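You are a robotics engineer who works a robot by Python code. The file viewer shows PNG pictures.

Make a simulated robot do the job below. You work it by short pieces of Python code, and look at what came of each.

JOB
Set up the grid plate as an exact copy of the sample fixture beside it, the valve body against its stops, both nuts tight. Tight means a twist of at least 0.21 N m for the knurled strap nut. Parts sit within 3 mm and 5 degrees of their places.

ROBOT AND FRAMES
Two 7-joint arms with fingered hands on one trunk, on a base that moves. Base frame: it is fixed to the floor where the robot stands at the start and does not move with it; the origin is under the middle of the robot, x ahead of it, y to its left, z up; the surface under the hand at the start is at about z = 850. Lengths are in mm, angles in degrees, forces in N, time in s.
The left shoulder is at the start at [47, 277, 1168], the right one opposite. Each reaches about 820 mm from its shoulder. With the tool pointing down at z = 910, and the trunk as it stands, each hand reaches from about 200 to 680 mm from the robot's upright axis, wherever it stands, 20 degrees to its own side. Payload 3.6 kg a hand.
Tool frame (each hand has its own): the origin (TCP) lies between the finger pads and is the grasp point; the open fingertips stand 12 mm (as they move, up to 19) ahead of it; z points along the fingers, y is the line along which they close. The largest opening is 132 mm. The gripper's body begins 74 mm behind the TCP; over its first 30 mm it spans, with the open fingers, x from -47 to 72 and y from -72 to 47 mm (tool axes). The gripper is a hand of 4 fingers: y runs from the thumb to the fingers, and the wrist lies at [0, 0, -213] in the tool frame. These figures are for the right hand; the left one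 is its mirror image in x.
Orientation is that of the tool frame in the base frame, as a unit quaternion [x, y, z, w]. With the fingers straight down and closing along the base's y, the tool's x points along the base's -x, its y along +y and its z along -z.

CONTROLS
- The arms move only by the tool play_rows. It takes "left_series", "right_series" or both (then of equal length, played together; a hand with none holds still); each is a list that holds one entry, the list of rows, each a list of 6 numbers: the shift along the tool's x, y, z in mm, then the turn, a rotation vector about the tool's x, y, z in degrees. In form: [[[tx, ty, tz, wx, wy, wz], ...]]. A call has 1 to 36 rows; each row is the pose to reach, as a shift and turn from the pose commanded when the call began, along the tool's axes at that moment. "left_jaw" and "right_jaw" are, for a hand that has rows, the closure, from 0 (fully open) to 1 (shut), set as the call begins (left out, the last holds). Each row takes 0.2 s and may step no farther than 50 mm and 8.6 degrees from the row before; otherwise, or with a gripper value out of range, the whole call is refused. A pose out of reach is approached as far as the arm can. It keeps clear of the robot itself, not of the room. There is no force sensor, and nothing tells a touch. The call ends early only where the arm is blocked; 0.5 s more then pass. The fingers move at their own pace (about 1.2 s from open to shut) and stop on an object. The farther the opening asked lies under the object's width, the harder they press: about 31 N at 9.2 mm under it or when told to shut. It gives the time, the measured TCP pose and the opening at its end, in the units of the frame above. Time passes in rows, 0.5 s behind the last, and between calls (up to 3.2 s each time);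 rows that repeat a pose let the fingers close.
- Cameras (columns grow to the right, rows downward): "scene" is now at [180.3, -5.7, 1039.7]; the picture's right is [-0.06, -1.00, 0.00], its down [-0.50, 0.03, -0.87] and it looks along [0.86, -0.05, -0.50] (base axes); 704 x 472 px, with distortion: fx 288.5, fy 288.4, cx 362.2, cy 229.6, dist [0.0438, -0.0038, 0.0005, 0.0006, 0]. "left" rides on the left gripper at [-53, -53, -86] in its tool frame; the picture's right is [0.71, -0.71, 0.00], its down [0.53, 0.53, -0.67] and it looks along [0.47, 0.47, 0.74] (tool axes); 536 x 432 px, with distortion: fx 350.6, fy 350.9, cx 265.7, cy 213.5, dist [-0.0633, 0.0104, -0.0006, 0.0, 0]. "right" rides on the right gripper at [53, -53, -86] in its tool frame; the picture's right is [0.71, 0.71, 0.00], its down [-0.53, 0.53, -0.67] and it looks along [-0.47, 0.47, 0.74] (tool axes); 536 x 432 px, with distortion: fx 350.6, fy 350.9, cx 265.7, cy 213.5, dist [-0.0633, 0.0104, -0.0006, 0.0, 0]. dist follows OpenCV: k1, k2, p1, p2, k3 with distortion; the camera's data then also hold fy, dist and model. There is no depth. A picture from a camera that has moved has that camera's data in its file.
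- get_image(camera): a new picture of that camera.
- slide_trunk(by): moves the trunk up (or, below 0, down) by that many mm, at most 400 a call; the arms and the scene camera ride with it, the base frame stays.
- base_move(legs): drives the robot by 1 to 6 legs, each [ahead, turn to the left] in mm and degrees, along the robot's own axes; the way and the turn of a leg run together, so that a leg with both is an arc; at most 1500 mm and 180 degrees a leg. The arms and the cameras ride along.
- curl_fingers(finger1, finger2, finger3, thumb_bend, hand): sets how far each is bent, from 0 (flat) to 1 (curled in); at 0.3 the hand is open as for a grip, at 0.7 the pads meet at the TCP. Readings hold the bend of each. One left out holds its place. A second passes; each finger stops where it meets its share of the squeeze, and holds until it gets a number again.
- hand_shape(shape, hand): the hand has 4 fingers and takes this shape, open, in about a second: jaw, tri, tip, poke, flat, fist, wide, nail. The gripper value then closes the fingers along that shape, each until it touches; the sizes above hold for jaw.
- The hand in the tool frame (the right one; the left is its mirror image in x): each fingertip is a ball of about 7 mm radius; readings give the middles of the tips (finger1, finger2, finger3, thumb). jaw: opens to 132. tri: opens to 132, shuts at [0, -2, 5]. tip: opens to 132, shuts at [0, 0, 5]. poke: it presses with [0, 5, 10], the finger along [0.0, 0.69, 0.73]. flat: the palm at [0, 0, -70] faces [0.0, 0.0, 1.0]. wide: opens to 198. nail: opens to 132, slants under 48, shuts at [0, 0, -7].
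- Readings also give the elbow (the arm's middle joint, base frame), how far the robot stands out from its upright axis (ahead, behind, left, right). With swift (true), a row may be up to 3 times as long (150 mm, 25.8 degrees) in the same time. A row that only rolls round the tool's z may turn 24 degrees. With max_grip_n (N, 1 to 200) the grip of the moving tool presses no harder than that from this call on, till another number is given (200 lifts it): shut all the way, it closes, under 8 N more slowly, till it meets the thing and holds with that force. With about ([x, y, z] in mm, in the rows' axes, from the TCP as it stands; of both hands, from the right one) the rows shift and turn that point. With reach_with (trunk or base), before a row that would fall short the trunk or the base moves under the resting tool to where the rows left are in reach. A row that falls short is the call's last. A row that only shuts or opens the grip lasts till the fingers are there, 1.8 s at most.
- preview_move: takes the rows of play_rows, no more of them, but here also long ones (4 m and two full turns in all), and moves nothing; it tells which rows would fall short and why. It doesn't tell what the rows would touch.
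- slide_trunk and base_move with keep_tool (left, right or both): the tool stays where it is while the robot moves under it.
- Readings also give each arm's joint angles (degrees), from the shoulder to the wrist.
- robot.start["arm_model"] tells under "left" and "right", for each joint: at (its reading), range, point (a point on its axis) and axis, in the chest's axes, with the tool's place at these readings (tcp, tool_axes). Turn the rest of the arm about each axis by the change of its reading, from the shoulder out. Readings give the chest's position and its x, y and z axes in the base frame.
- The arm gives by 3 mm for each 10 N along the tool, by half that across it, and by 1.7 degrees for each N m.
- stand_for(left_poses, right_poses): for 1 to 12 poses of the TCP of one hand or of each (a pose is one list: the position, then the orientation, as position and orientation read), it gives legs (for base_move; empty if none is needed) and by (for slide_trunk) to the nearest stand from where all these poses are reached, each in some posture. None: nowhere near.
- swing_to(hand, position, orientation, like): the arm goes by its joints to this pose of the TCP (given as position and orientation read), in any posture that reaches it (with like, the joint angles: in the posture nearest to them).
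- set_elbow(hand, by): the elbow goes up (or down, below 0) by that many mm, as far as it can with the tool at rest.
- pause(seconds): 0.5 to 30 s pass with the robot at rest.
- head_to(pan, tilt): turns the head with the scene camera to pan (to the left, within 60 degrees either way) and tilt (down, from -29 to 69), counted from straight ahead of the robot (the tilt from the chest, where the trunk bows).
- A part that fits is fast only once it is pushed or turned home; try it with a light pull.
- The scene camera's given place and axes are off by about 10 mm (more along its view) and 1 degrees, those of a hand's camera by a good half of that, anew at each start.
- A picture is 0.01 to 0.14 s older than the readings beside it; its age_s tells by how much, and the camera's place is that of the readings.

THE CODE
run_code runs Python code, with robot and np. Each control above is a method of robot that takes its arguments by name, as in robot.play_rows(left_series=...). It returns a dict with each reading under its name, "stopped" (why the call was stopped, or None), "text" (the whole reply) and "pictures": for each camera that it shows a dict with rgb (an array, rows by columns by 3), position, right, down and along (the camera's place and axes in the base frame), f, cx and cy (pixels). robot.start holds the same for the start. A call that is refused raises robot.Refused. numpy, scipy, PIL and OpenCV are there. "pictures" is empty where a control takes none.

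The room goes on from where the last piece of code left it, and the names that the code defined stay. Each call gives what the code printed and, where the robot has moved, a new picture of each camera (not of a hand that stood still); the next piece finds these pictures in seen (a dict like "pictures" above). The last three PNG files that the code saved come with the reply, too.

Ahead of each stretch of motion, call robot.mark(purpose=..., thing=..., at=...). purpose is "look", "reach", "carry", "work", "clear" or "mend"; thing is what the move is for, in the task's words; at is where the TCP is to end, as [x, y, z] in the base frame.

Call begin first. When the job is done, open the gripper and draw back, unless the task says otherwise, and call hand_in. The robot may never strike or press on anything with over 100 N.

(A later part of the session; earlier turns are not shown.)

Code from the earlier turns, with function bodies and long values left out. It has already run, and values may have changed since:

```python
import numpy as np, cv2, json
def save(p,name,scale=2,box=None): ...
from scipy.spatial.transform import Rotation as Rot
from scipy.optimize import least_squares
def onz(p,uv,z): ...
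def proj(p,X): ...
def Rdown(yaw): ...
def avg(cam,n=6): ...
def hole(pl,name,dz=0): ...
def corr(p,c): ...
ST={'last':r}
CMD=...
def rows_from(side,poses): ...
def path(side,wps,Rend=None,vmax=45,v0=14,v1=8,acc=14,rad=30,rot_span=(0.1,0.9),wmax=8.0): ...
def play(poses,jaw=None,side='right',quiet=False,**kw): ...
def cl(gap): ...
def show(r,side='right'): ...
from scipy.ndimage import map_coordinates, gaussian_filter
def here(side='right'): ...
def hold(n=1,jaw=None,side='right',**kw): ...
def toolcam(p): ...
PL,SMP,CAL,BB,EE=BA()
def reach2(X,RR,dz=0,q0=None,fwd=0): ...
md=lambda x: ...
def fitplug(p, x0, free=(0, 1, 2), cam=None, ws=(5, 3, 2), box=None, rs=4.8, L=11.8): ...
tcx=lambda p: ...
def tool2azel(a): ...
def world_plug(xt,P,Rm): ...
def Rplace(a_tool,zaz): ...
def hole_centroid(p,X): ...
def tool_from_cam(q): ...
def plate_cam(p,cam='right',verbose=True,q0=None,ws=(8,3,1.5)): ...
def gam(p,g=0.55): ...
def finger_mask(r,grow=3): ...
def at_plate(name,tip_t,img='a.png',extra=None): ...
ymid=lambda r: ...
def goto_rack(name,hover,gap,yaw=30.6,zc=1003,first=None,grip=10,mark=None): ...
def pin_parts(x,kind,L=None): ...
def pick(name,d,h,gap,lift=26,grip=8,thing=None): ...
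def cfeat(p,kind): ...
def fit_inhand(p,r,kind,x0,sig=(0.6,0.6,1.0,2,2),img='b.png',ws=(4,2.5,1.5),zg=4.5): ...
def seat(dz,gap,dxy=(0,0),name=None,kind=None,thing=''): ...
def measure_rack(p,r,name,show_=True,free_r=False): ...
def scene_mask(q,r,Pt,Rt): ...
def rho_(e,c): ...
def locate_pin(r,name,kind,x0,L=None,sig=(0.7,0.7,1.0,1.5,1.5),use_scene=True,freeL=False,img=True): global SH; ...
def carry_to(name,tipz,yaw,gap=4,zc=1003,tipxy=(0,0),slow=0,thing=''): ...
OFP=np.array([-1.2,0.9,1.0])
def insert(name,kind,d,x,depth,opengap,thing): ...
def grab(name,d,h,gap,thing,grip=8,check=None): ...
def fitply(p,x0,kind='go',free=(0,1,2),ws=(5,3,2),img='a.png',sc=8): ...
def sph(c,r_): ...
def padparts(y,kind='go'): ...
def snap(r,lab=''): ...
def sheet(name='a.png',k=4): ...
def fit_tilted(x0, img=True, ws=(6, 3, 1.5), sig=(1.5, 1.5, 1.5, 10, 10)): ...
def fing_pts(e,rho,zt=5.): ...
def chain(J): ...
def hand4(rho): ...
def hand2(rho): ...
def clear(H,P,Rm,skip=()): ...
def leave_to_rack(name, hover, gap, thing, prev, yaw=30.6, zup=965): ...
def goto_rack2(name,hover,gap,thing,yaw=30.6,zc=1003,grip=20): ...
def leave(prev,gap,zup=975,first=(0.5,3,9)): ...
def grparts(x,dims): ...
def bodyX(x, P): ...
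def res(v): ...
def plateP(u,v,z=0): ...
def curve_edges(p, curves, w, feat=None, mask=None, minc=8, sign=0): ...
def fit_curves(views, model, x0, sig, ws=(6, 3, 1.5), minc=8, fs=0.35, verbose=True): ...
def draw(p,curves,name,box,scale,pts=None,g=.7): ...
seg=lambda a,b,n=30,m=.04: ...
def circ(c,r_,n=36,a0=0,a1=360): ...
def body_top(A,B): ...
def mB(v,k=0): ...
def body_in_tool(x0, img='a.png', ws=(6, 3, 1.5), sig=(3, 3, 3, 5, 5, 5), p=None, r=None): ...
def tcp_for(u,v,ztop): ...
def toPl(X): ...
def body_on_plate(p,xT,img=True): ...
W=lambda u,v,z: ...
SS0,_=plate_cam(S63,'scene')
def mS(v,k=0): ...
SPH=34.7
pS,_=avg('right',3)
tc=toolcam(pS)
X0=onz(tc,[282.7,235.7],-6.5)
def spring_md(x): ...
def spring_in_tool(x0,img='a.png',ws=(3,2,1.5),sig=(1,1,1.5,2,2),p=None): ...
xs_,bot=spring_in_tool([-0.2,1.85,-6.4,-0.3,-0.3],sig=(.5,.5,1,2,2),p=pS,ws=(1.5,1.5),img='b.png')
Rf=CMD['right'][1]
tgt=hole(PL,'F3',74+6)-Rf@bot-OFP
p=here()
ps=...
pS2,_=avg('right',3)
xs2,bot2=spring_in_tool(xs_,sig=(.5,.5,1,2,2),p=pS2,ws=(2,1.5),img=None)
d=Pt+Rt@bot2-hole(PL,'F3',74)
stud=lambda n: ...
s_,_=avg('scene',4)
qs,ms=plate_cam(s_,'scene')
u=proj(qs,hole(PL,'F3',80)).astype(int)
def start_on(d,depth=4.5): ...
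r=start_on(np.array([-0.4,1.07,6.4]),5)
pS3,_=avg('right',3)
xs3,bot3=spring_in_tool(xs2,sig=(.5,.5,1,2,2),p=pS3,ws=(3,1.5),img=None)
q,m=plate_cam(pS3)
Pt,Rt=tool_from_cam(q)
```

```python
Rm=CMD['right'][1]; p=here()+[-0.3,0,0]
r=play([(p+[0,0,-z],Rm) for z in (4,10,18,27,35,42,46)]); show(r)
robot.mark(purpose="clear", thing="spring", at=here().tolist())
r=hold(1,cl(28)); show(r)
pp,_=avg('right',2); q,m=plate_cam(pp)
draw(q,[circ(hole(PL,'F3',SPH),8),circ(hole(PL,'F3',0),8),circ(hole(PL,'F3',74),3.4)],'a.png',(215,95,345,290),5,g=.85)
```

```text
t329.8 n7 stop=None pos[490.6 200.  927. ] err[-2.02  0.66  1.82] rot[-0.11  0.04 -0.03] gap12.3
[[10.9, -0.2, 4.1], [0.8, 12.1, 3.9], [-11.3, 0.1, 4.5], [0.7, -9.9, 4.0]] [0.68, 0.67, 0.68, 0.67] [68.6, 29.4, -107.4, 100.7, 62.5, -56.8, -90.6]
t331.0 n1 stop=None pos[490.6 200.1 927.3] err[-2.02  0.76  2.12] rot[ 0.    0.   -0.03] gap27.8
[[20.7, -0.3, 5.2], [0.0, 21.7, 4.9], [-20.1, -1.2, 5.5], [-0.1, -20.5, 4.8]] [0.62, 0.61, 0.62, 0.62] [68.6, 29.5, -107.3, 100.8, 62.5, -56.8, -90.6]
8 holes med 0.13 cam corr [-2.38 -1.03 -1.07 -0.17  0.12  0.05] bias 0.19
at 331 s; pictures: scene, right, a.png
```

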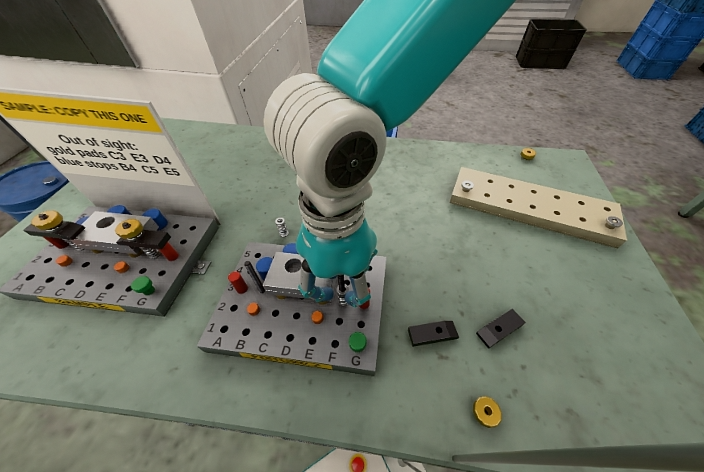

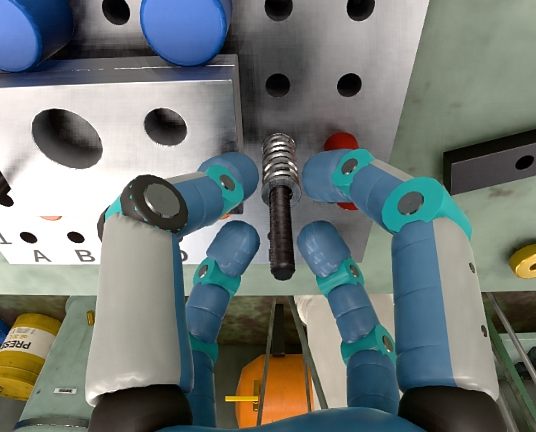

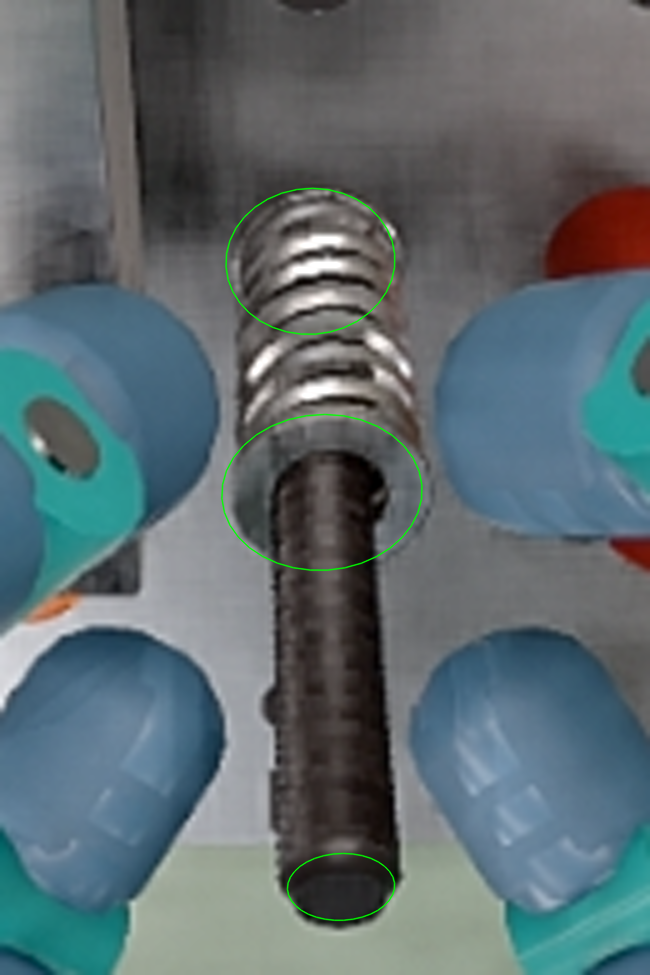

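```python
SPL=onz(SS0,[263.9,172.3],885.6); print(SPL)
tgt=SPL+[0,0,34]-[-0.8,1.9,1.4]; p=here()
ps=path('right',[[p[0],p[1],985],[tgt[0]-25,tgt[1]-25,980],tgt],None,rad=[18,45],v0=10,v1=5,acc=10)
print([np.round(P).tolist() for P,_ in ps[:6]])
robot.mark(purpose="reach", thing="spring", at=tgt.tolist())
r=play(ps,cl(34)); show(r)
RS2,_=avg('right',3); q,m=plate_cam(RS2); print(m); Pt,Rt=tool_from_cam(q); print(Pt,Pt-here())
xS,D=fit_curves([(q,None)],lambda v,k:[circ(v[:3],8,40,0,360),circ(v[:3],4.5,36,0,360)],SPL,[2,2,.3],ws=(5,3,1.5)); draw(q,[circ(xS[:3],8),circ(xS[:3],4.5),circ(np.r_[xS[:2],851],8)],'a.png',(235,95,325,205),8,D[0][1],g=.9)
```

```text
[616.51 335.51 885.6 ]
[[493.0, 199.0, 939.0], [493.0, 199.0, 960.0], [501.0, 208.0, 984.0], [527.0, 237.0, 983.0], [554.0, 267.0, 982.0], [581.0, 296.0, 977.0]]
t333.4 n10 stop=None pos[614.2 333.  918.7] err[-3.11 -0.61  0.5 ] rot[-0.11  0.04 -0.03] gap34.3
[[22.8, 0.1, 5.0], [-0.1, 23.9, 4.5], [-24.6, -0.1, 4.4], [0.2, -23.3, 4.5]] [0.6, 0.6, 0.6, 0.6] [67.7, 11.2, -95.3, 44.7, 87.7, -59.1, -137.9]
4 holes med 0.04 cam corr [-1.3  -1.12 -0.36  0.04  0.06  0.09] bias 0.04
['A4', 'B5', 'F5', 'G4']
[615.39 334.88 918.79] [-1.91  1.28  0.59]
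fit [616.22 335.9  885.63] n [69] med 0.12
at 333 s; pictures: scene, right, a.png
```

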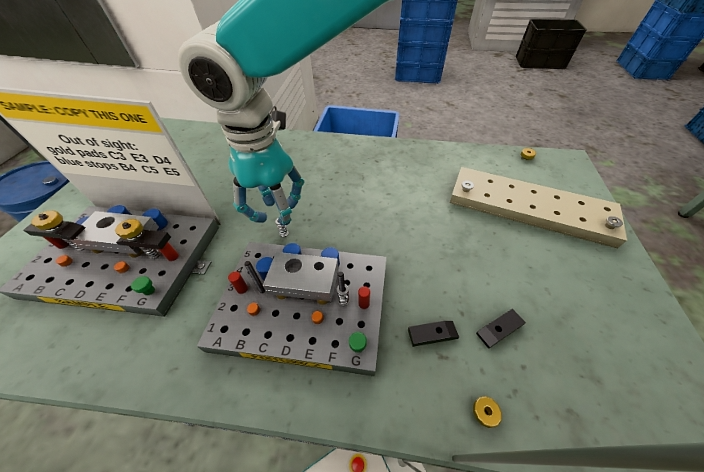

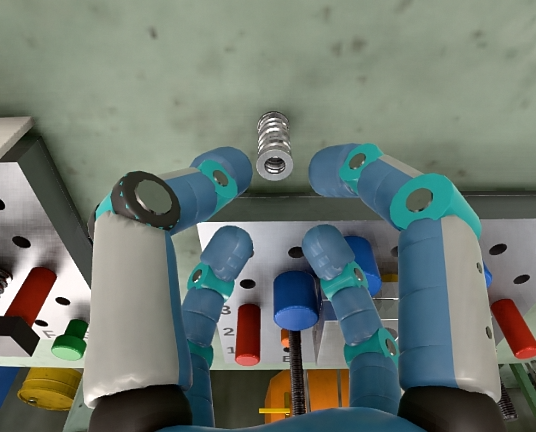

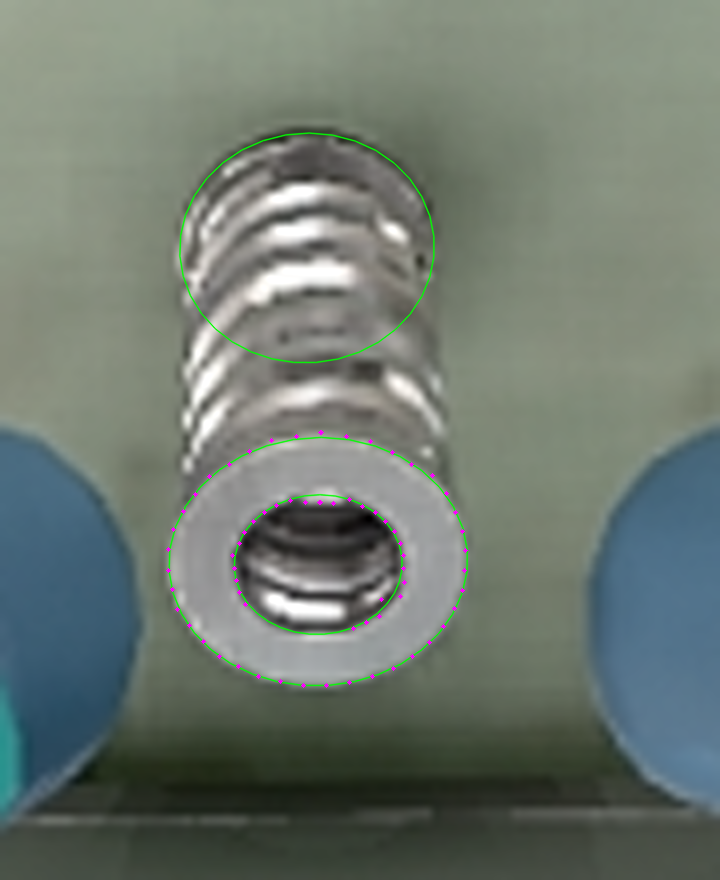

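```python
tgt=here()+(np.r_[xS[:2],xS[2]-3]-Pt)
ps=path('right',[tgt+[0,0,22],tgt],None,vmax=18,v0=10,v1=3,acc=4)
pv=robot.preview_move(right_series=[rows_from('right',ps)]); print(pv['text'][:400]); print(reach2(tgt,CMD['right'][1]))
if 'every row' in pv['text']:
    robot.mark(purpose="reach", thing="spring", at=tgt.tolist())
    r=play(ps); show(r)
    xs_,bot=spring_in_tool([0,0,-3,0,0],sig=(2,2,1,.3,.3),ws=(6,3,2))
```

```text
every row is in reach
right fingertips at the last pose, as now bent (base frame): [[633.0, 318.0, 877.0], [600.0, 318.0, 877.0], [600.0, 352.0, 877.0], [633.0, 351.0, 877.0]]
(array([  62.87,    1.33,  -93.67,   23.93,   89.88,  -56.94, -150.32]), np.float64(0.19718788249637006))
t334.7 n4 stop=None pos[617.8 334.5 882.9] err[-0.33 -0.13  0.86] rot[-0.11  0.04 -0.03] gap34.3
[[22.8, 0.1, 5.0], [-0.1, 23.9, 4.5], [-24.6, -0.1, 4.4], [0.2, -23.3, 4.5]] [0.6, 0.6, 0.6, 0.6] [64.1, 3.3, -95.7, 28.2, 90.9, -56.8, -147.5]
fit [-1.22  1.65 -2.78 -0.34  0.2 ] n [101] med 0.14
at 335 s; pictures: scene, right, a.png
```

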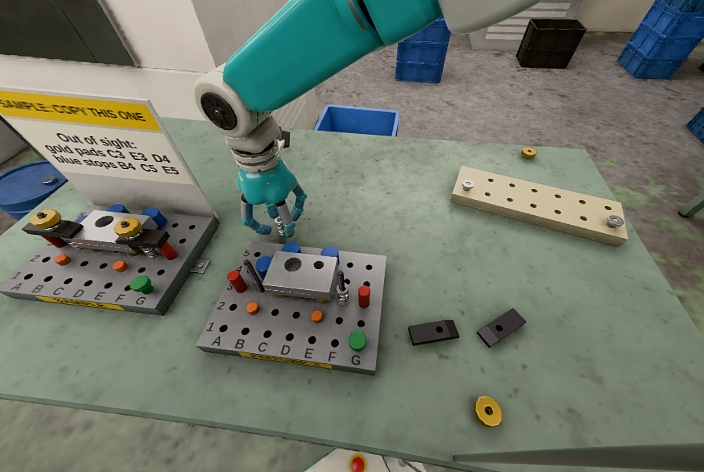

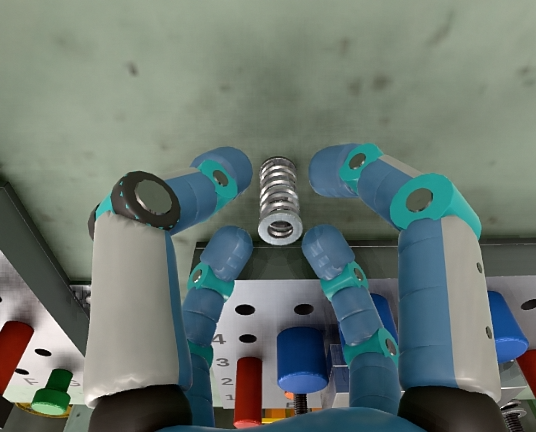

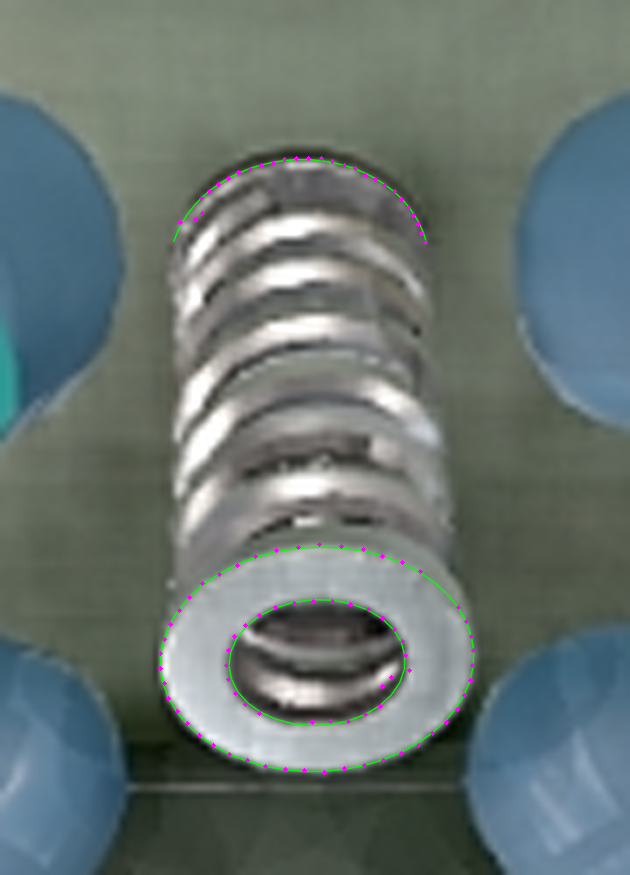

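```python
Rm=CMD['right'][1]; p=here()+Rm@[-0.9,1.2,0]
r=play([(p,Rm)]*3,cl(8),max_grip_n=18); show(r)
t=np.array(r['right_fingertips'])
if t[1,1]-t[3,1]>27: r=hold(1,cl(8)); show(r); t=np.array(r['right_fingertips'])
def ring_guess(p,zs=np.arange(-9,0,.5),R1=8,R0=4.5,xy=np.arange(-3,3.1,.5)):
    tc=toolcam(p); g=p['rgb'].astype(float); f=g.min(2)-1.5*(g.max(2)-g.min(2)); best=(-1e9,)
    for z in zs:
        for x in xy:
            for y in xy:
                s=lambda r_:map_coordinates(f,proj(tc,circ([x,y,z],r_,24))[:,::-1].T,order=1).mean()
                sc=s(R1-.8)-s(R1+.8)+.5*(s(R0+.8)-s(R0-.8))-0.3*(x*x+y*y)
                if sc>best[0]: best=(sc,x,y,z)
    return np.array(best[1:])
pS,_=avg('right',3); g0=ring_guess(pS,zs=np.arange(-8,-1,1.),xy=np.arange(-2.5,2.6,.7)); print(g0)
xs_,bot=spring_in_tool(np.r_[g0,0,0],sig=(1,1,1.5,2,2),p=pS,ws=(2.5,1.5,1.5),img='b.png'); print(bot)
```

```text
t335.7 n3 stop=None pos[615.6 334.  882.1] err[-1.05 -0.41  0.06] rot[-0.11  0.04 -0.03] gap12.8
[[13.0, 0.5, 4.4], [0.1, 11.6, 5.8], [-10.5, 0.0, 4.5], [-0.9, -10.9, 3.8]] [0.68, 0.67, 0.68, 0.66] [64.1, 3.4, -95.8, 28.8, 90.7, -56.8, -147.0]
[ 1.7 -0.4 -7. ]
fit [ 0.49  0.62 -5.81  0.37 -0.07] n [89] med 0.29
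[ 0.72  0.57 28.89]
at 336 s; pictures: scene, right, b.png
```

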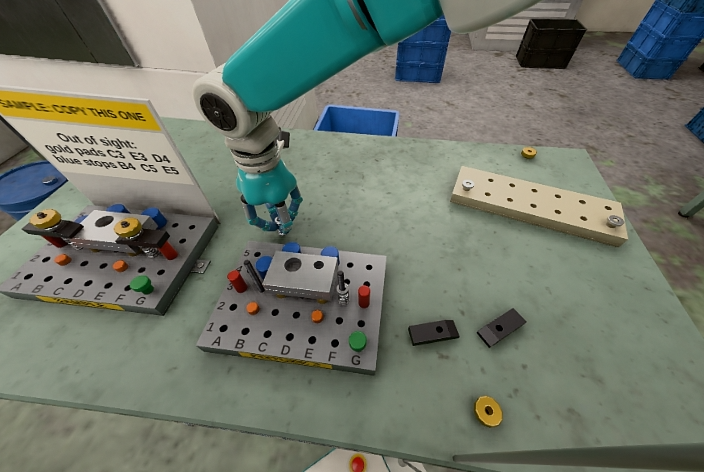

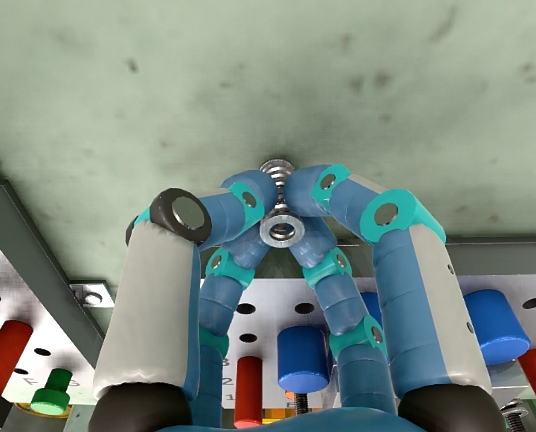

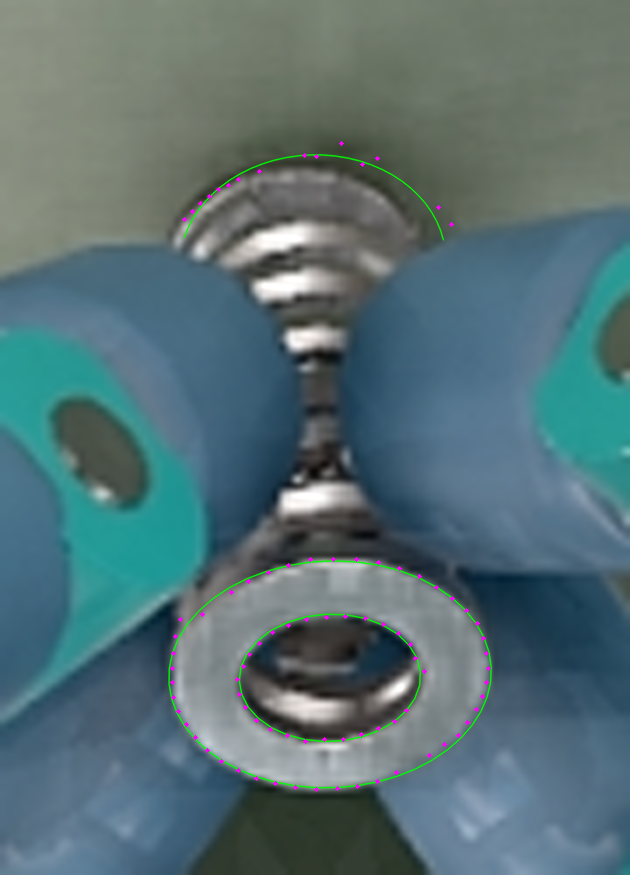

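```python
xs_,bot=spring_in_tool([0.5,0.6,-5.8,-2.2,0],sig=(.5,.5,1,2,2),p=pS,ws=(2,1.5,1.5),img=None); print(bot)
Rf=CMD['right'][1]; tgt=hole(PL,'B3',74+6)-Rf@bot-[-1.0,1.7,1.4]; p=here()
ps=path('right',[[p[0]-3,p[1],965],[p[0]-45,p[1]-5,1005],np.r_[tgt[:2],1005],tgt],None,rad=[40,30,14],v0=6,v1=4,acc=7,vmax=36)
robot.mark(purpose="carry", thing="spring", at=tgt.tolist())
r=play(ps); show(r)
pS2,_=avg('right',3); xs2,bot2=spring_in_tool(xs_,sig=(.5,.5,1,2,2),p=pS2,ws=(2,1.5),img=None)
q,m=plate_cam(pS2); Pt,Rt=tool_from_cam(q); d=Pt+Rt@bot2-hole(PL,'B3',74); print(m,'bottom-stud top',d,'tool-cmd',Pt-here())
draw(q,[Pt+c@Rt.T for c in spring_md(xs2)]+stud('B3'),'a.png',(235,95,325,260),6,g=.85)
s_,_=avg('scene',4); qs,ms=plate_cam(s_,'scene'); u=proj(qs,hole(PL,'B3',80)).astype(int)
draw(qs,[Pt+c@Rt.T for c in (circ(bot2,8),circ(xs2[:3],8))]+stud('B3'),'c.png',(u[0]-25,u[1]-30,u[0]+25,u[1]+45),12,g=.85)
```

```text
fit [-0.18  1.35 -4.82 -1.94 -0.62] n [102] med 0.16
[-1.35  0.97 29.86]
t338.3 n11 stop=None pos[489.5 320.  984.9] err[-1.65  1.39  1.28] rot[-0.11  0.04 -0.03] gap13.2
[[11.0, 0.1, 3.8], [0.1, 11.6, 5.8], [-10.5, 0.0, 4.5], [-0.9, -10.9, 3.8]] [0.68, 0.68, 0.68, 0.66] [78.4, 16.9, -100.3, 82.4, 81.4, -61.4, -102.7]
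fit [-0.26  1.   -5.22 -0.38 -1.23] n [102] med 0.19
5 holes med 0.06 cam corr [-2.06 -1.55 -0.61 -0.24  0.05  0.02] bias 0.08
['A2', 'A4', 'E1', 'F1', 'G2'] bottom-stud top [1.9  0.03 5.99] tool-cmd [-0.08  1.92  1.  ]
17 holes med 0.06 cam corr [ 0.19 -0.01 -0.36 -0.02  0.01 -0.05] bias -0.04
at 338 s; pictures: scene, right, a.png, c.png
```

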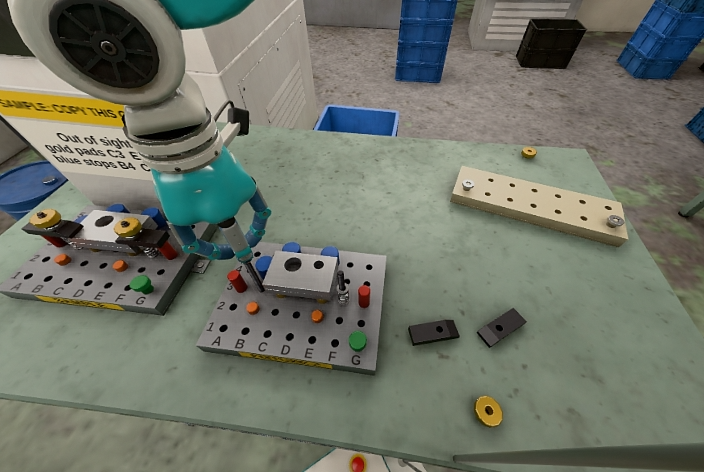

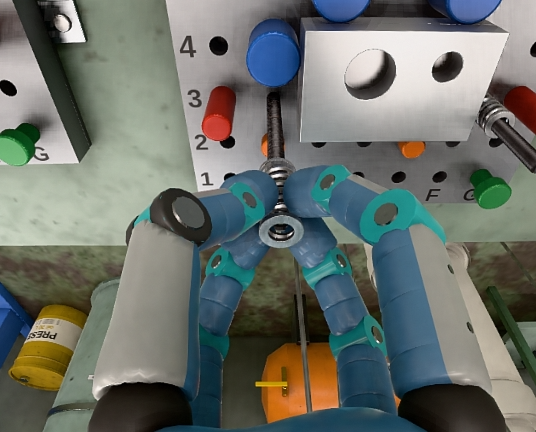

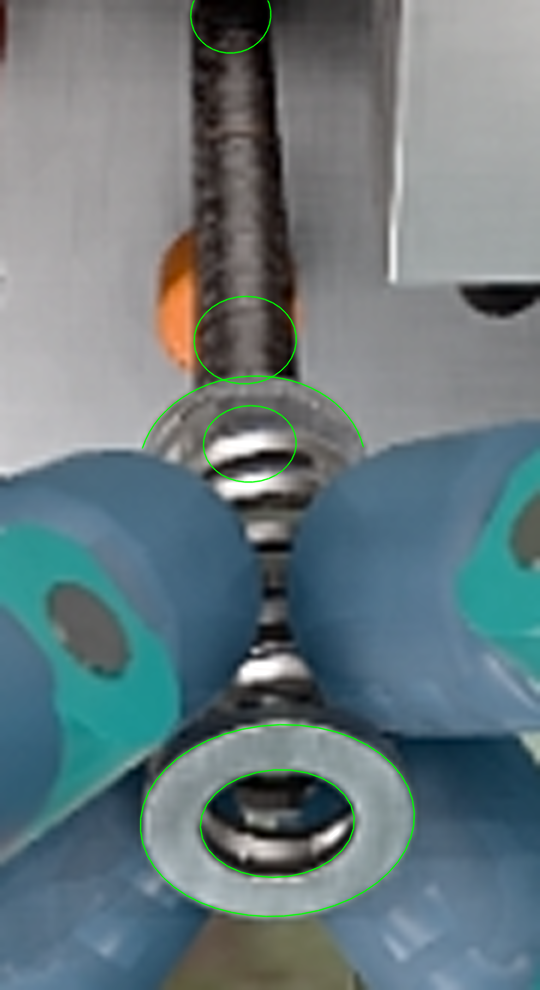

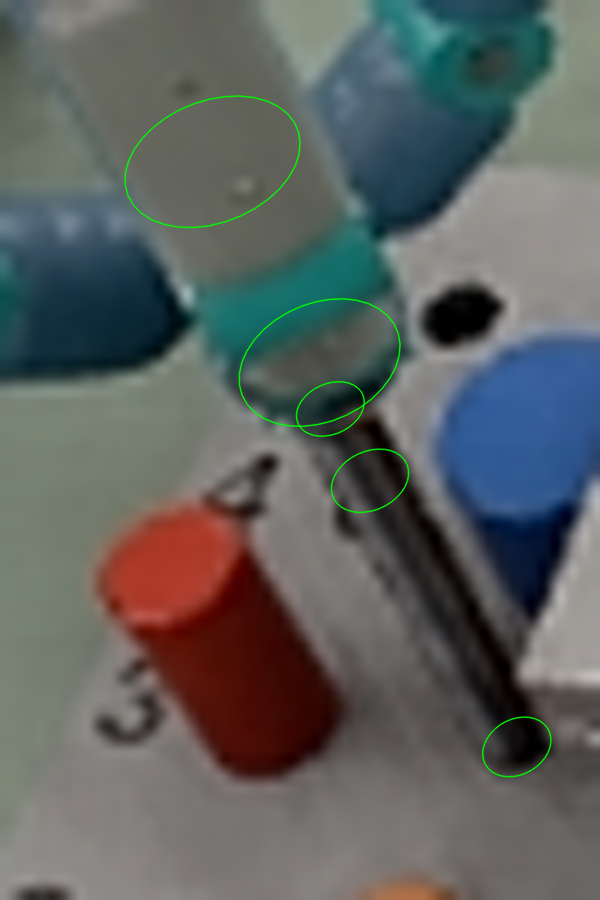

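```python
r=start_on(np.array([1.6,0.0,5.8]),5); show(r)
pS3,_=avg('right',3); xs3,bot3=spring_in_tool(xs2,sig=(.5,.5,1,2,2),p=pS3,ws=(3,1.5),img=None)
q,m=plate_cam(pS3); Pt,Rt=tool_from_cam(q); d=Pt+Rt@bot3-hole(PL,'B3',74); ta=(Pt+Rt@xs3[:3]-hole(PL,'B3'))[:2]; print('bottom-stud top',d,'top-axis',ta,'tool-cmd',Pt-here())
sh=np.linalg.norm(proj(toolcam(pS3),xs3[:3])-proj(toolcam(pS3),xs2[:3])); print('shift px',sh)
draw(q,[Pt+c@Rt.T for c in spring_md(xs2)]+stud('B3'),'a.png',(235,95,325,260),6,g=.85)
if sh<1.5 and d[2]<-3.8:
    Rm=CMD['right'][1]; p=here()-np.r_[np.clip(ta,-.7,.7),0]; H=(Pt[2]-PL[2]-53)
    r=play([(p+[0,0,-z*H/46],Rm) for z in (4,10,18,27,35,42,46)]); show(r)
    robot.mark(purpose="clear", thing="spring", at=here().tolist())
    r=hold(1,cl(28)); show(r)
    pp,_=avg('right',2); q,m=plate_cam(pp)
    draw(q,[circ(hole(PL,'B3',SPH),8),circ(hole(PL,'B3',0),8),circ(hole(PL,'B3',74),3.4)],'b.png',(215,95,345,290),5,g=.85)
```

```text
t339.8 n5 stop=None pos[488.9 319.7 973.7] err[-0.65  1.09  0.88] rot[-0.11  0.04 -0.03] gap12.7
[[11.0, 0.1, 3.8], [0.1, 11.6, 5.8], [-10.5, 0.0, 4.5], [0.6, -10.0, 4.0]] [0.68, 0.68, 0.68, 0.67] [77.1, 16.0, -100.8, 80.8, 80.6, -60.7, -103.1]
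fit [-0.42  1.06 -5.03  0.03 -0.96] n [99] med 0.18
5 holes med 0.07 cam corr [-1.02 -0.02 -0.6   0.03 -0.01 -0.04] bias 0.07
bottom-stud top [ 0.42 -0.27 -5.6 ] top-axis [ 0.09 -0.61] tool-cmd [0.08 1.8  0.41]
shift px 0.23297750355819197
t341.7 n7 stop=None pos[486.8 321.2 928.2] err[-2.66  1.98  0.45] rot[-0.11  0.04 -0.03] gap13.1
[[11.0, 0.1, 3.8], [0.1, 11.6, 5.8], [-10.5, 0.0, 4.5], [0.6, -10.0, 4.0]] [0.68, 0.67, 0.68, 0.67] [72.2, 12.0, -102.4, 72.9, 78.6, -58.0, -106.1]
t342.9 n1 stop=None pos[486.9 321.2 928.3] err[-2.56  1.98  0.55] rot[ 0.    0.   -0.03] gap27.7
[[19.7, 0.6, 5.2], [0.1, 20.1, 4.5], [-20.4, -0.3, 5.3], [-0.1, -20.0, 4.8]] [0.62, 0.62, 0.62, 0.61] [72.2, 12.1, -102.4, 72.9, 78.6, -58.0, -106.1]
6 holes med 0.09 cam corr [-1.49 -1.7  -1.39 -0.1  -0.05  0.03] bias 0.21
at 343 s; pictures: scene, right, a.png, b.png
```

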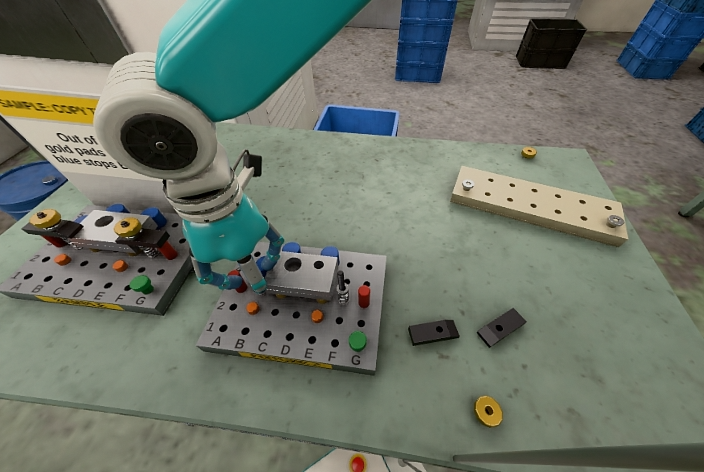

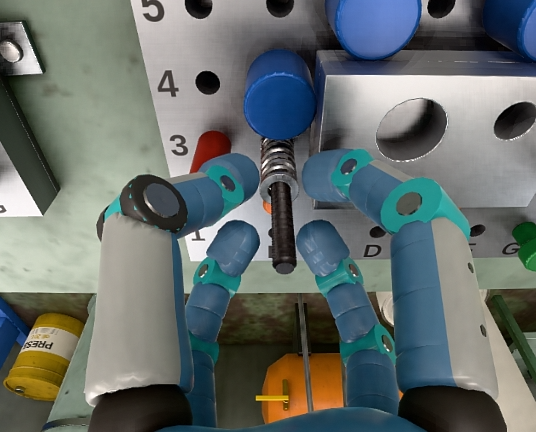

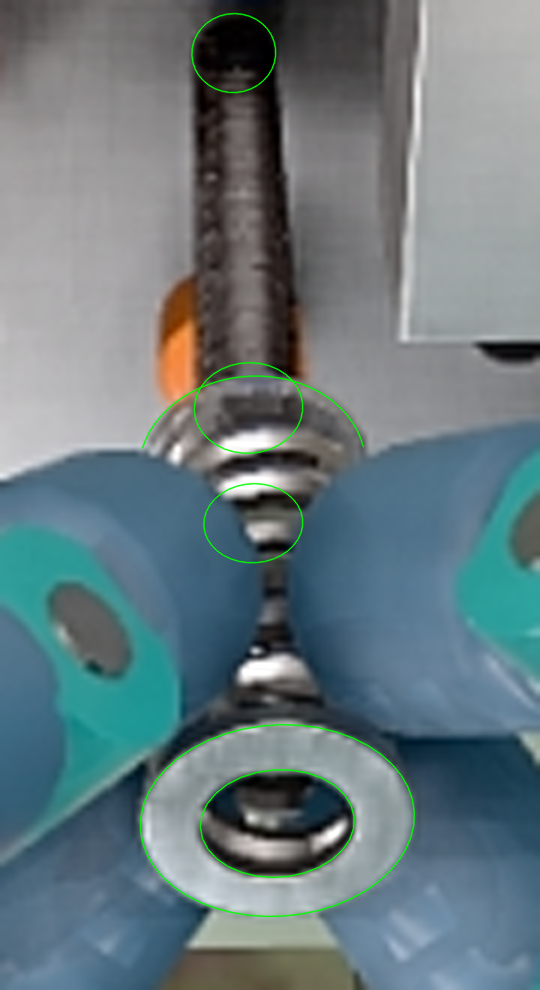

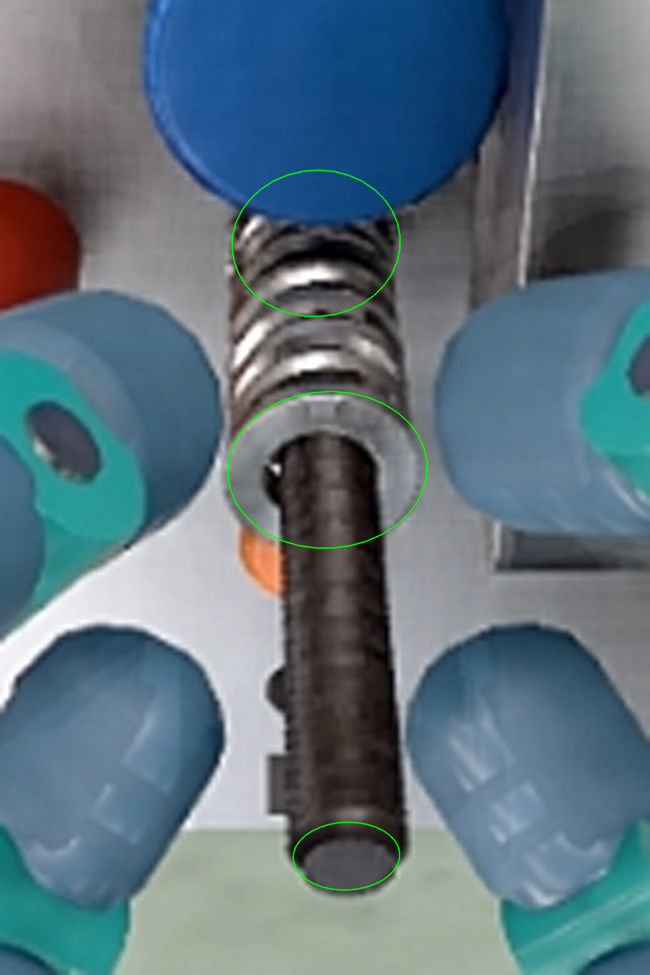

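```python
s_,_=avg('scene',5); qs,ms=plate_cam(s_,'scene'); SS2=qs
save(gam(s_,.55),'a.png',9,(395,298,540,360)); save(gam(SS0,.55),'b.png',8,(405,260,580,330))
```

```text
16 holes med 0.06 cam corr [-0.15 -0.04 -0.45 -0.02  0.05 -0.05] bias -0.05
at 343 s; pictures: a.png, b.png
```

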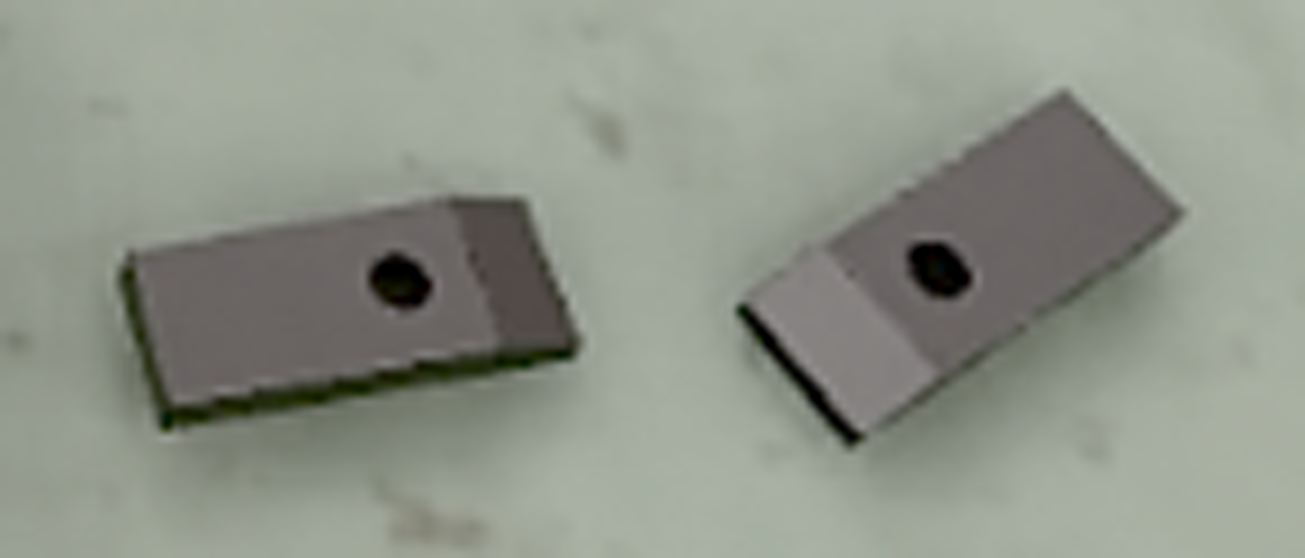

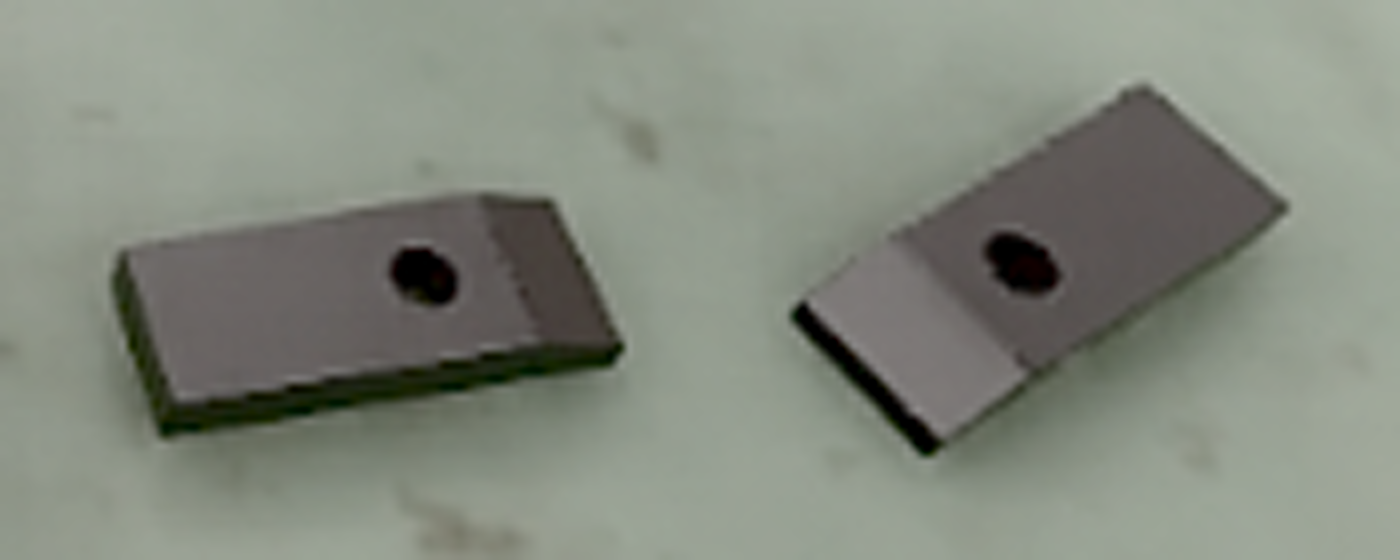

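```python
cv=lambda pts,sc,o:(np.array(pts,float)+.5)/sc-.5+o
def sp(d):
    Lh,Lb,Lt,Wd,H,Ht=d
    return dict(hl=[-Lh,Wd,0],hr=[-Lh,-Wd,0],bl=[Lb,Wd,0],br=[Lb,-Wd,0],tl=[Lt,Wd,Ht-H],tr=[Lt,-Wd,Ht-H],o=[0,0,0],hlb=[-Lh,Wd,-H],hrb=[-Lh,-Wd,-H],tlb=[Lt,Wd,-H],trb=[Lt,-Wd,-H])
obs=[(SS2,0,9,[395,298],dict(hl=(133,252),hr=(175,406),bl=(452,196),br=(503,346),tl=(526,199),tr=(580,340),o=(400,281),hrb=(163,432),trb=(573,358))),
     (SS2,1,9,[395,298],dict(hr=(1066,88),hl=(1187,212),br=(822,244),bl=(938,372),tr=(747,301),tl=(862,436),o=(939,269),tlb=(850,448))),
     (SS0,0,8,[405,260],dict(hl=(126,249),hr=(179,404),bl=(481,192),br=(541,343),tl=(554,200),tr=(626,345),o=(424,276),hrb=(162,439),trb=(615,366))),
     (SS0,1,8,[405,260],dict(hr=(1144,80),hl=(1291,205),br=(899,235),bl=(1034,372),tr=(804,298),tl=(944,442),o=(1022,264),tlb=(928,459),trb=(790,316)))]
def res(v):
    P=sp(v[7:13]); out=[]
    for q_,k,sc,o,dd in obs:
        x=np.r_[v[3*k:3*k+2],v[6],v[3*k+2]]
        out.append((proj(q_,bodyX(x,[P[n] for n in dd]))-cv(list(dd.values()),sc,o)).ravel())
    return np.r_[np.concatenate(out),(v[6]-v[11]-851)/.5]
s=least_squares(res,[470,55,-75,500,-15,130,862,42,12,26,12,11,6]); SV=s.x; print(SV,np.abs(s.fun).max())
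```

```text
[474.02  63.29 -71.3  489.34 -17.42 128.37 862.54  39.41  12.07  25.74  11.54  11.56   5.53] 0.6981342376886914
at 343 s; pictures: none, as the robot has not moved
```

```python
SD=dict(Lh=39.7,Lb=12.0,Lt=25.9,W=11.8,H=11.8,Ht=5.7,R=4.8)
def strap_curves(d=SD):
    Lh,Lb,Lt,W_,H,Ht=[d[k] for k in ('Lh','Lb','Lt','W','H','Ht')]
    return dict(heel=seg([-Lh,W_,0],[-Lh,-W_,0],16),l=seg([-Lh,W_,0],[Lb,W_,0],30),r=seg([-Lh,-W_,0],[Lb,-W_,0],30),bl=seg([Lb,W_,0],[Lt,W_,Ht-H],10),br=seg([Lb,-W_,0],[Lt,-W_,Ht-H],10),toe=seg([Lt,W_,Ht-H],[Lt,-W_,Ht-H],16),bev=seg([Lb,W_,0],[Lb,-W_,0],16),hole=circ([0,0,0],d['R'],30),
                lb=seg([-Lh,W_,-H],[Lt,W_,-H],30),rb=seg([-Lh,-W_,-H],[Lt,-W_,-H],30),heelb=seg([-Lh,W_,-H],[-Lh,-W_,-H],16),toeb=seg([Lt,W_,-H],[Lt,-W_,-H],16))
x1=np.r_[SV[:2],SV[6],SV[2]]; c=bodyX(x1,[[-9,0,0]])[0]; tgt=c+[0,0,42]-[-1.2,1.2,1.2]; p=here()
ps=path('right',[[p[0],p[1],985],[478,150,985],[tgt[0],tgt[1]+8,960],tgt],Rdown(x1[3]+180),rad=[18,40,25],rot_span=(.25,.9),v0=10,v1=5,acc=10)
print([list(clear(hand4(52),P+OFP,R_).items())[0] for P,R_ in ps])
pv=robot.preview_move(right_series=[rows_from('right',ps)]); print(pv['text'][:100])
robot.mark(purpose="reach", thing="strap", at=tgt.tolist())
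r=play(ps,cl(90),max_grip_n=22); show(r)
RT1,_=avg('right',3); q=corr(RT1,CAL['right']); Pt,Rt=tool_from_cam(q); print(Pt-here())
draw(q,[bodyX(x1,c_) for c_ in strap_curves().values()],'a.png',(170,50,400,250),5,g=.55)
```

```text
[('A3', 30.9), ('B3', 41.5), ('B3', 37.3), ('F3', 33.0), ('F3', 40.5), ('F3', 34.1), ('F3', 43.6), ('G3', 52.5), ('G1', 40.3), ('plate', 24.8), ('plate', 15.9)]
every row is in reach
right fingertips at the last pose, as now bent (base frame): [[477.0, 52.0, 89
t345.5 n11 stop=None pos[470.   71.8 903.2] err[-2.33  1.19 -0.14] rot[ 0.07  0.09 -0.31] gap89.5
[[51.2, 0.2, 4.3], [0.2, 51.0, 4.9], [-51.1, 0.2, 6.7], [0.6, -50.9, 4.9]] [0.43, 0.43, 0.43, 0.43] [58.2, 43.1, -113.2, 118.5, 40.6, -58.6, -53.7]
[-3.98  1.3   0.96]
at 346 s; pictures: scene, right, a.png
```

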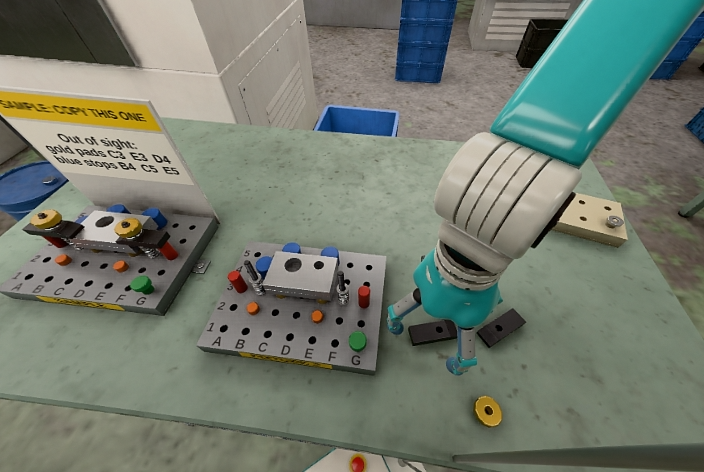

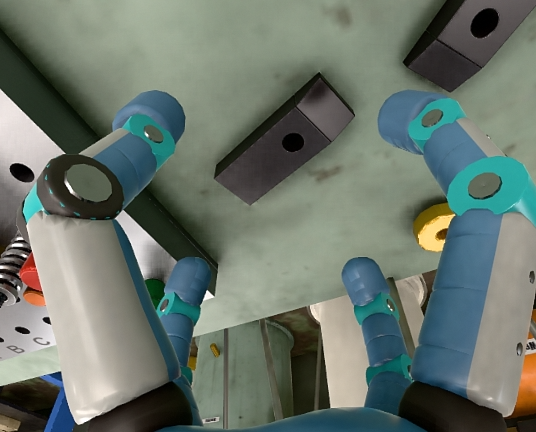

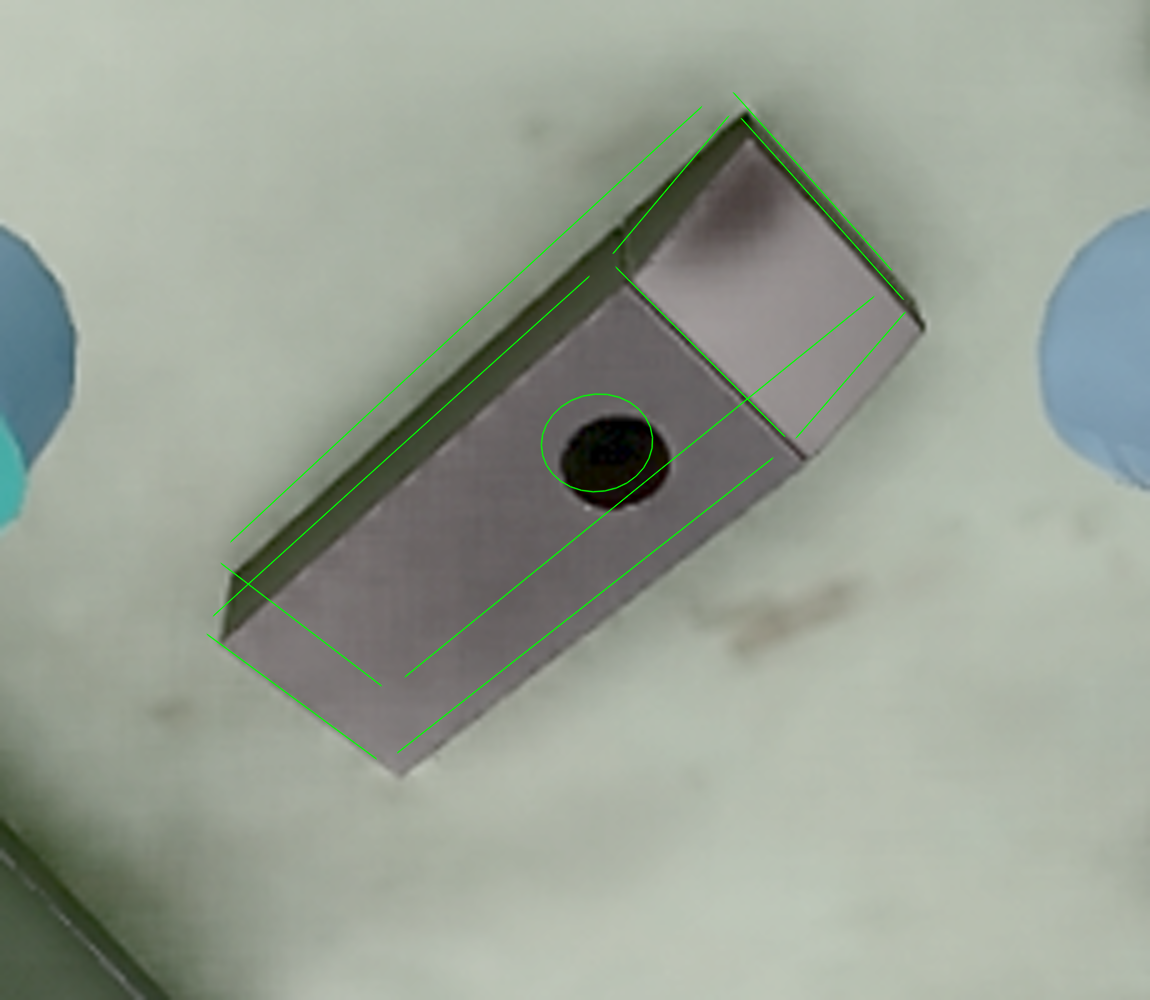

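```python
KEYS=['heel','l','r','bl','br','toe','bev','hole','lb']
def mT(v,k=0):
    d=dict(zip(['Lh','Lb','Lt','W','H','Ht','R'],v[4:])); C=strap_curves(d); return [bodyX(v[:4],C[n]) for n in KEYS]
o=onz(q,cv([615,462],5,[170,50]),862.6)
v,D=fit_curves([(gam(q,.6),None)],mT,np.r_[o,x1[3],39.7,12,25.9,11.8,11.8,5.7,4.8],[3,3,.5,3,1,1,1,.6,.5,1,.5],ws=(2.5,1.5,1.5),minc=6)
draw(q,mT(v),'a.png',(195,55,375,220),6,D[0][1],g=.55)
```

```text
fit [471.52  62.6  862.58 -71.33  39.76  12.42  25.59  11.87  11.51   5.96   4.67] n [187] med 0.09
at 346 s; pictures: a.png
```

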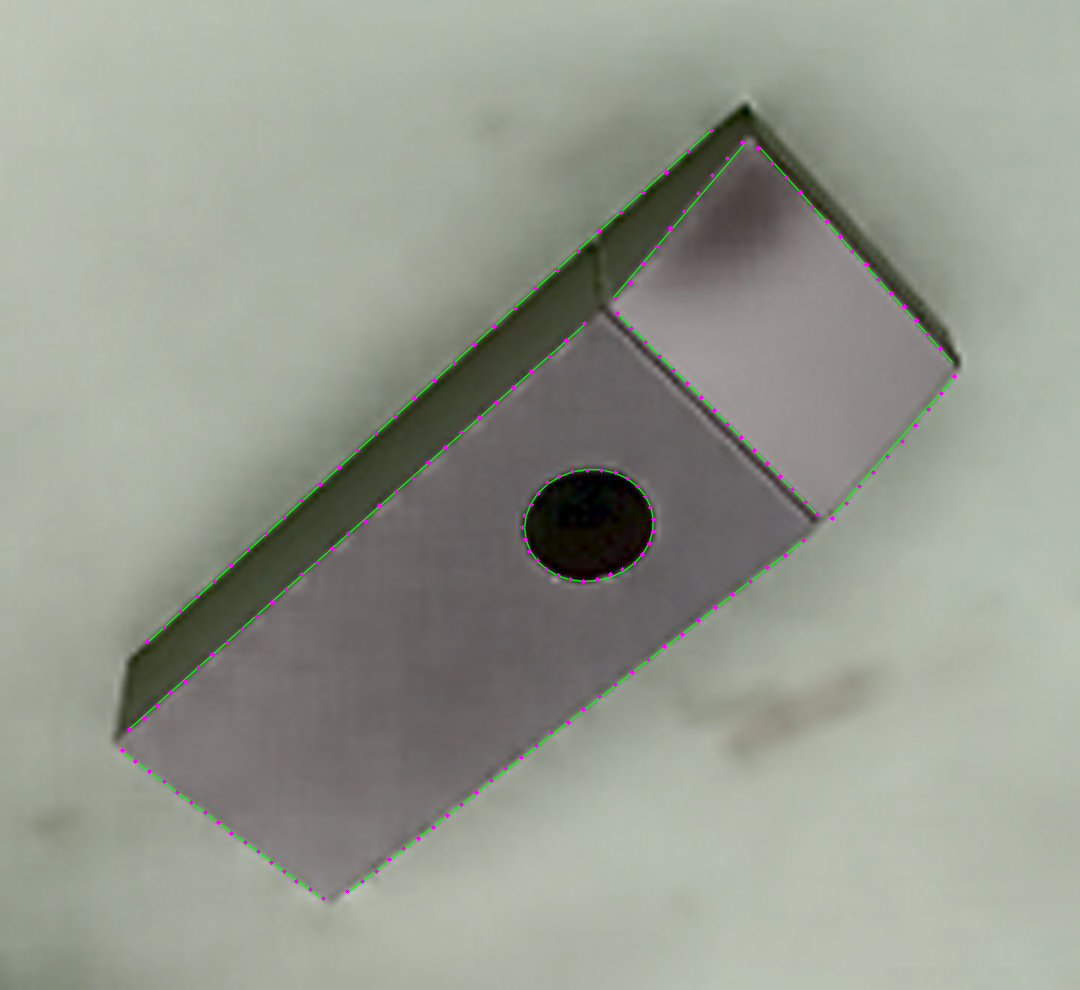

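```python
SD=dict(Lh=39.95,Lb=12.45,Lt=25.75,W=11.93,H=11.7,Ht=6.0,R=4.7)
def strap_in_tool(x0,flip=False,img='a.png',ws=(5,2.5,1.5),sig=(2,2,2,4,4,4),p=None,keys=None):
    # x: hole's top centre in the tool frame and a rotation vector from the nominal hold
    if p is None: p,_=avg('right',3)
    tc=gam(toolcam(p),.6); im=p['rgb'].astype(int)
    fm=cv2.dilate(((im[...,2]>im[...,0]+22)).astype(np.uint8),np.ones((7,7),np.uint8))|finger_mask(ST['last'],2)
    R0=np.diag([-1,1,-1.]) if flip else np.diag([1,-1,-1.]); C=strap_curves(SD)
    ks=keys or (['heel','l','r','bl','br','toe','hole','rb','heelb'] if flip else KEYS)
    Rs=lambda x:Rot.from_rotvec(x[3:6],degrees=True).as_matrix()@R0
    md=lambda x,k=0:[C[n]@Rs(x).T+x[:3] for n in ks]
    x,D=fit_curves([(tc,fm)],md,x0,sig,ws=ws,minc=6)
    if img: draw(tc,md(x),img,(170,90,400,310),4.5,D[0][1],g=1)
    return x,Rs(x)
c=bodyX(v[:4],[[-9,0,1.2]])[0]; tgt=here()+(c-Pt)
robot.mark(purpose="reach", thing="strap", at=tgt.tolist())
r=play(path('right',[tgt+[0,0,20],tgt],Rdown(v[3]+180),vmax=18,v0=10,v1=3,acc=4)); show(r)
xt1,Rs=strap_in_tool([9,0,1.2,0,0,0],ws=(8,4,2,1.5),sig=(3,3,2,.5,.5,2))
```

```text
t346.8 n5 stop=None pos[472.1  71.7 861.7] err[-0.51  1.87 -1.12] rot[ 0.07  0.09 -0.28] gap89.5
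[[51.2, 0.2, 4.3], [0.2, 51.0, 4.9], [-51.1, 0.2, 6.7], [0.6, -50.9, 4.9]] [0.43, 0.43, 0.43, 0.43] [54.3, 40.0, -114.0, 110.3, 38.7, -54.7, -55.3]
fit [ 8.39  2.38  1.79  0.2   0.13 -0.37] n [187] med 0.14
at 347 s; pictures: scene, right, a.png
```

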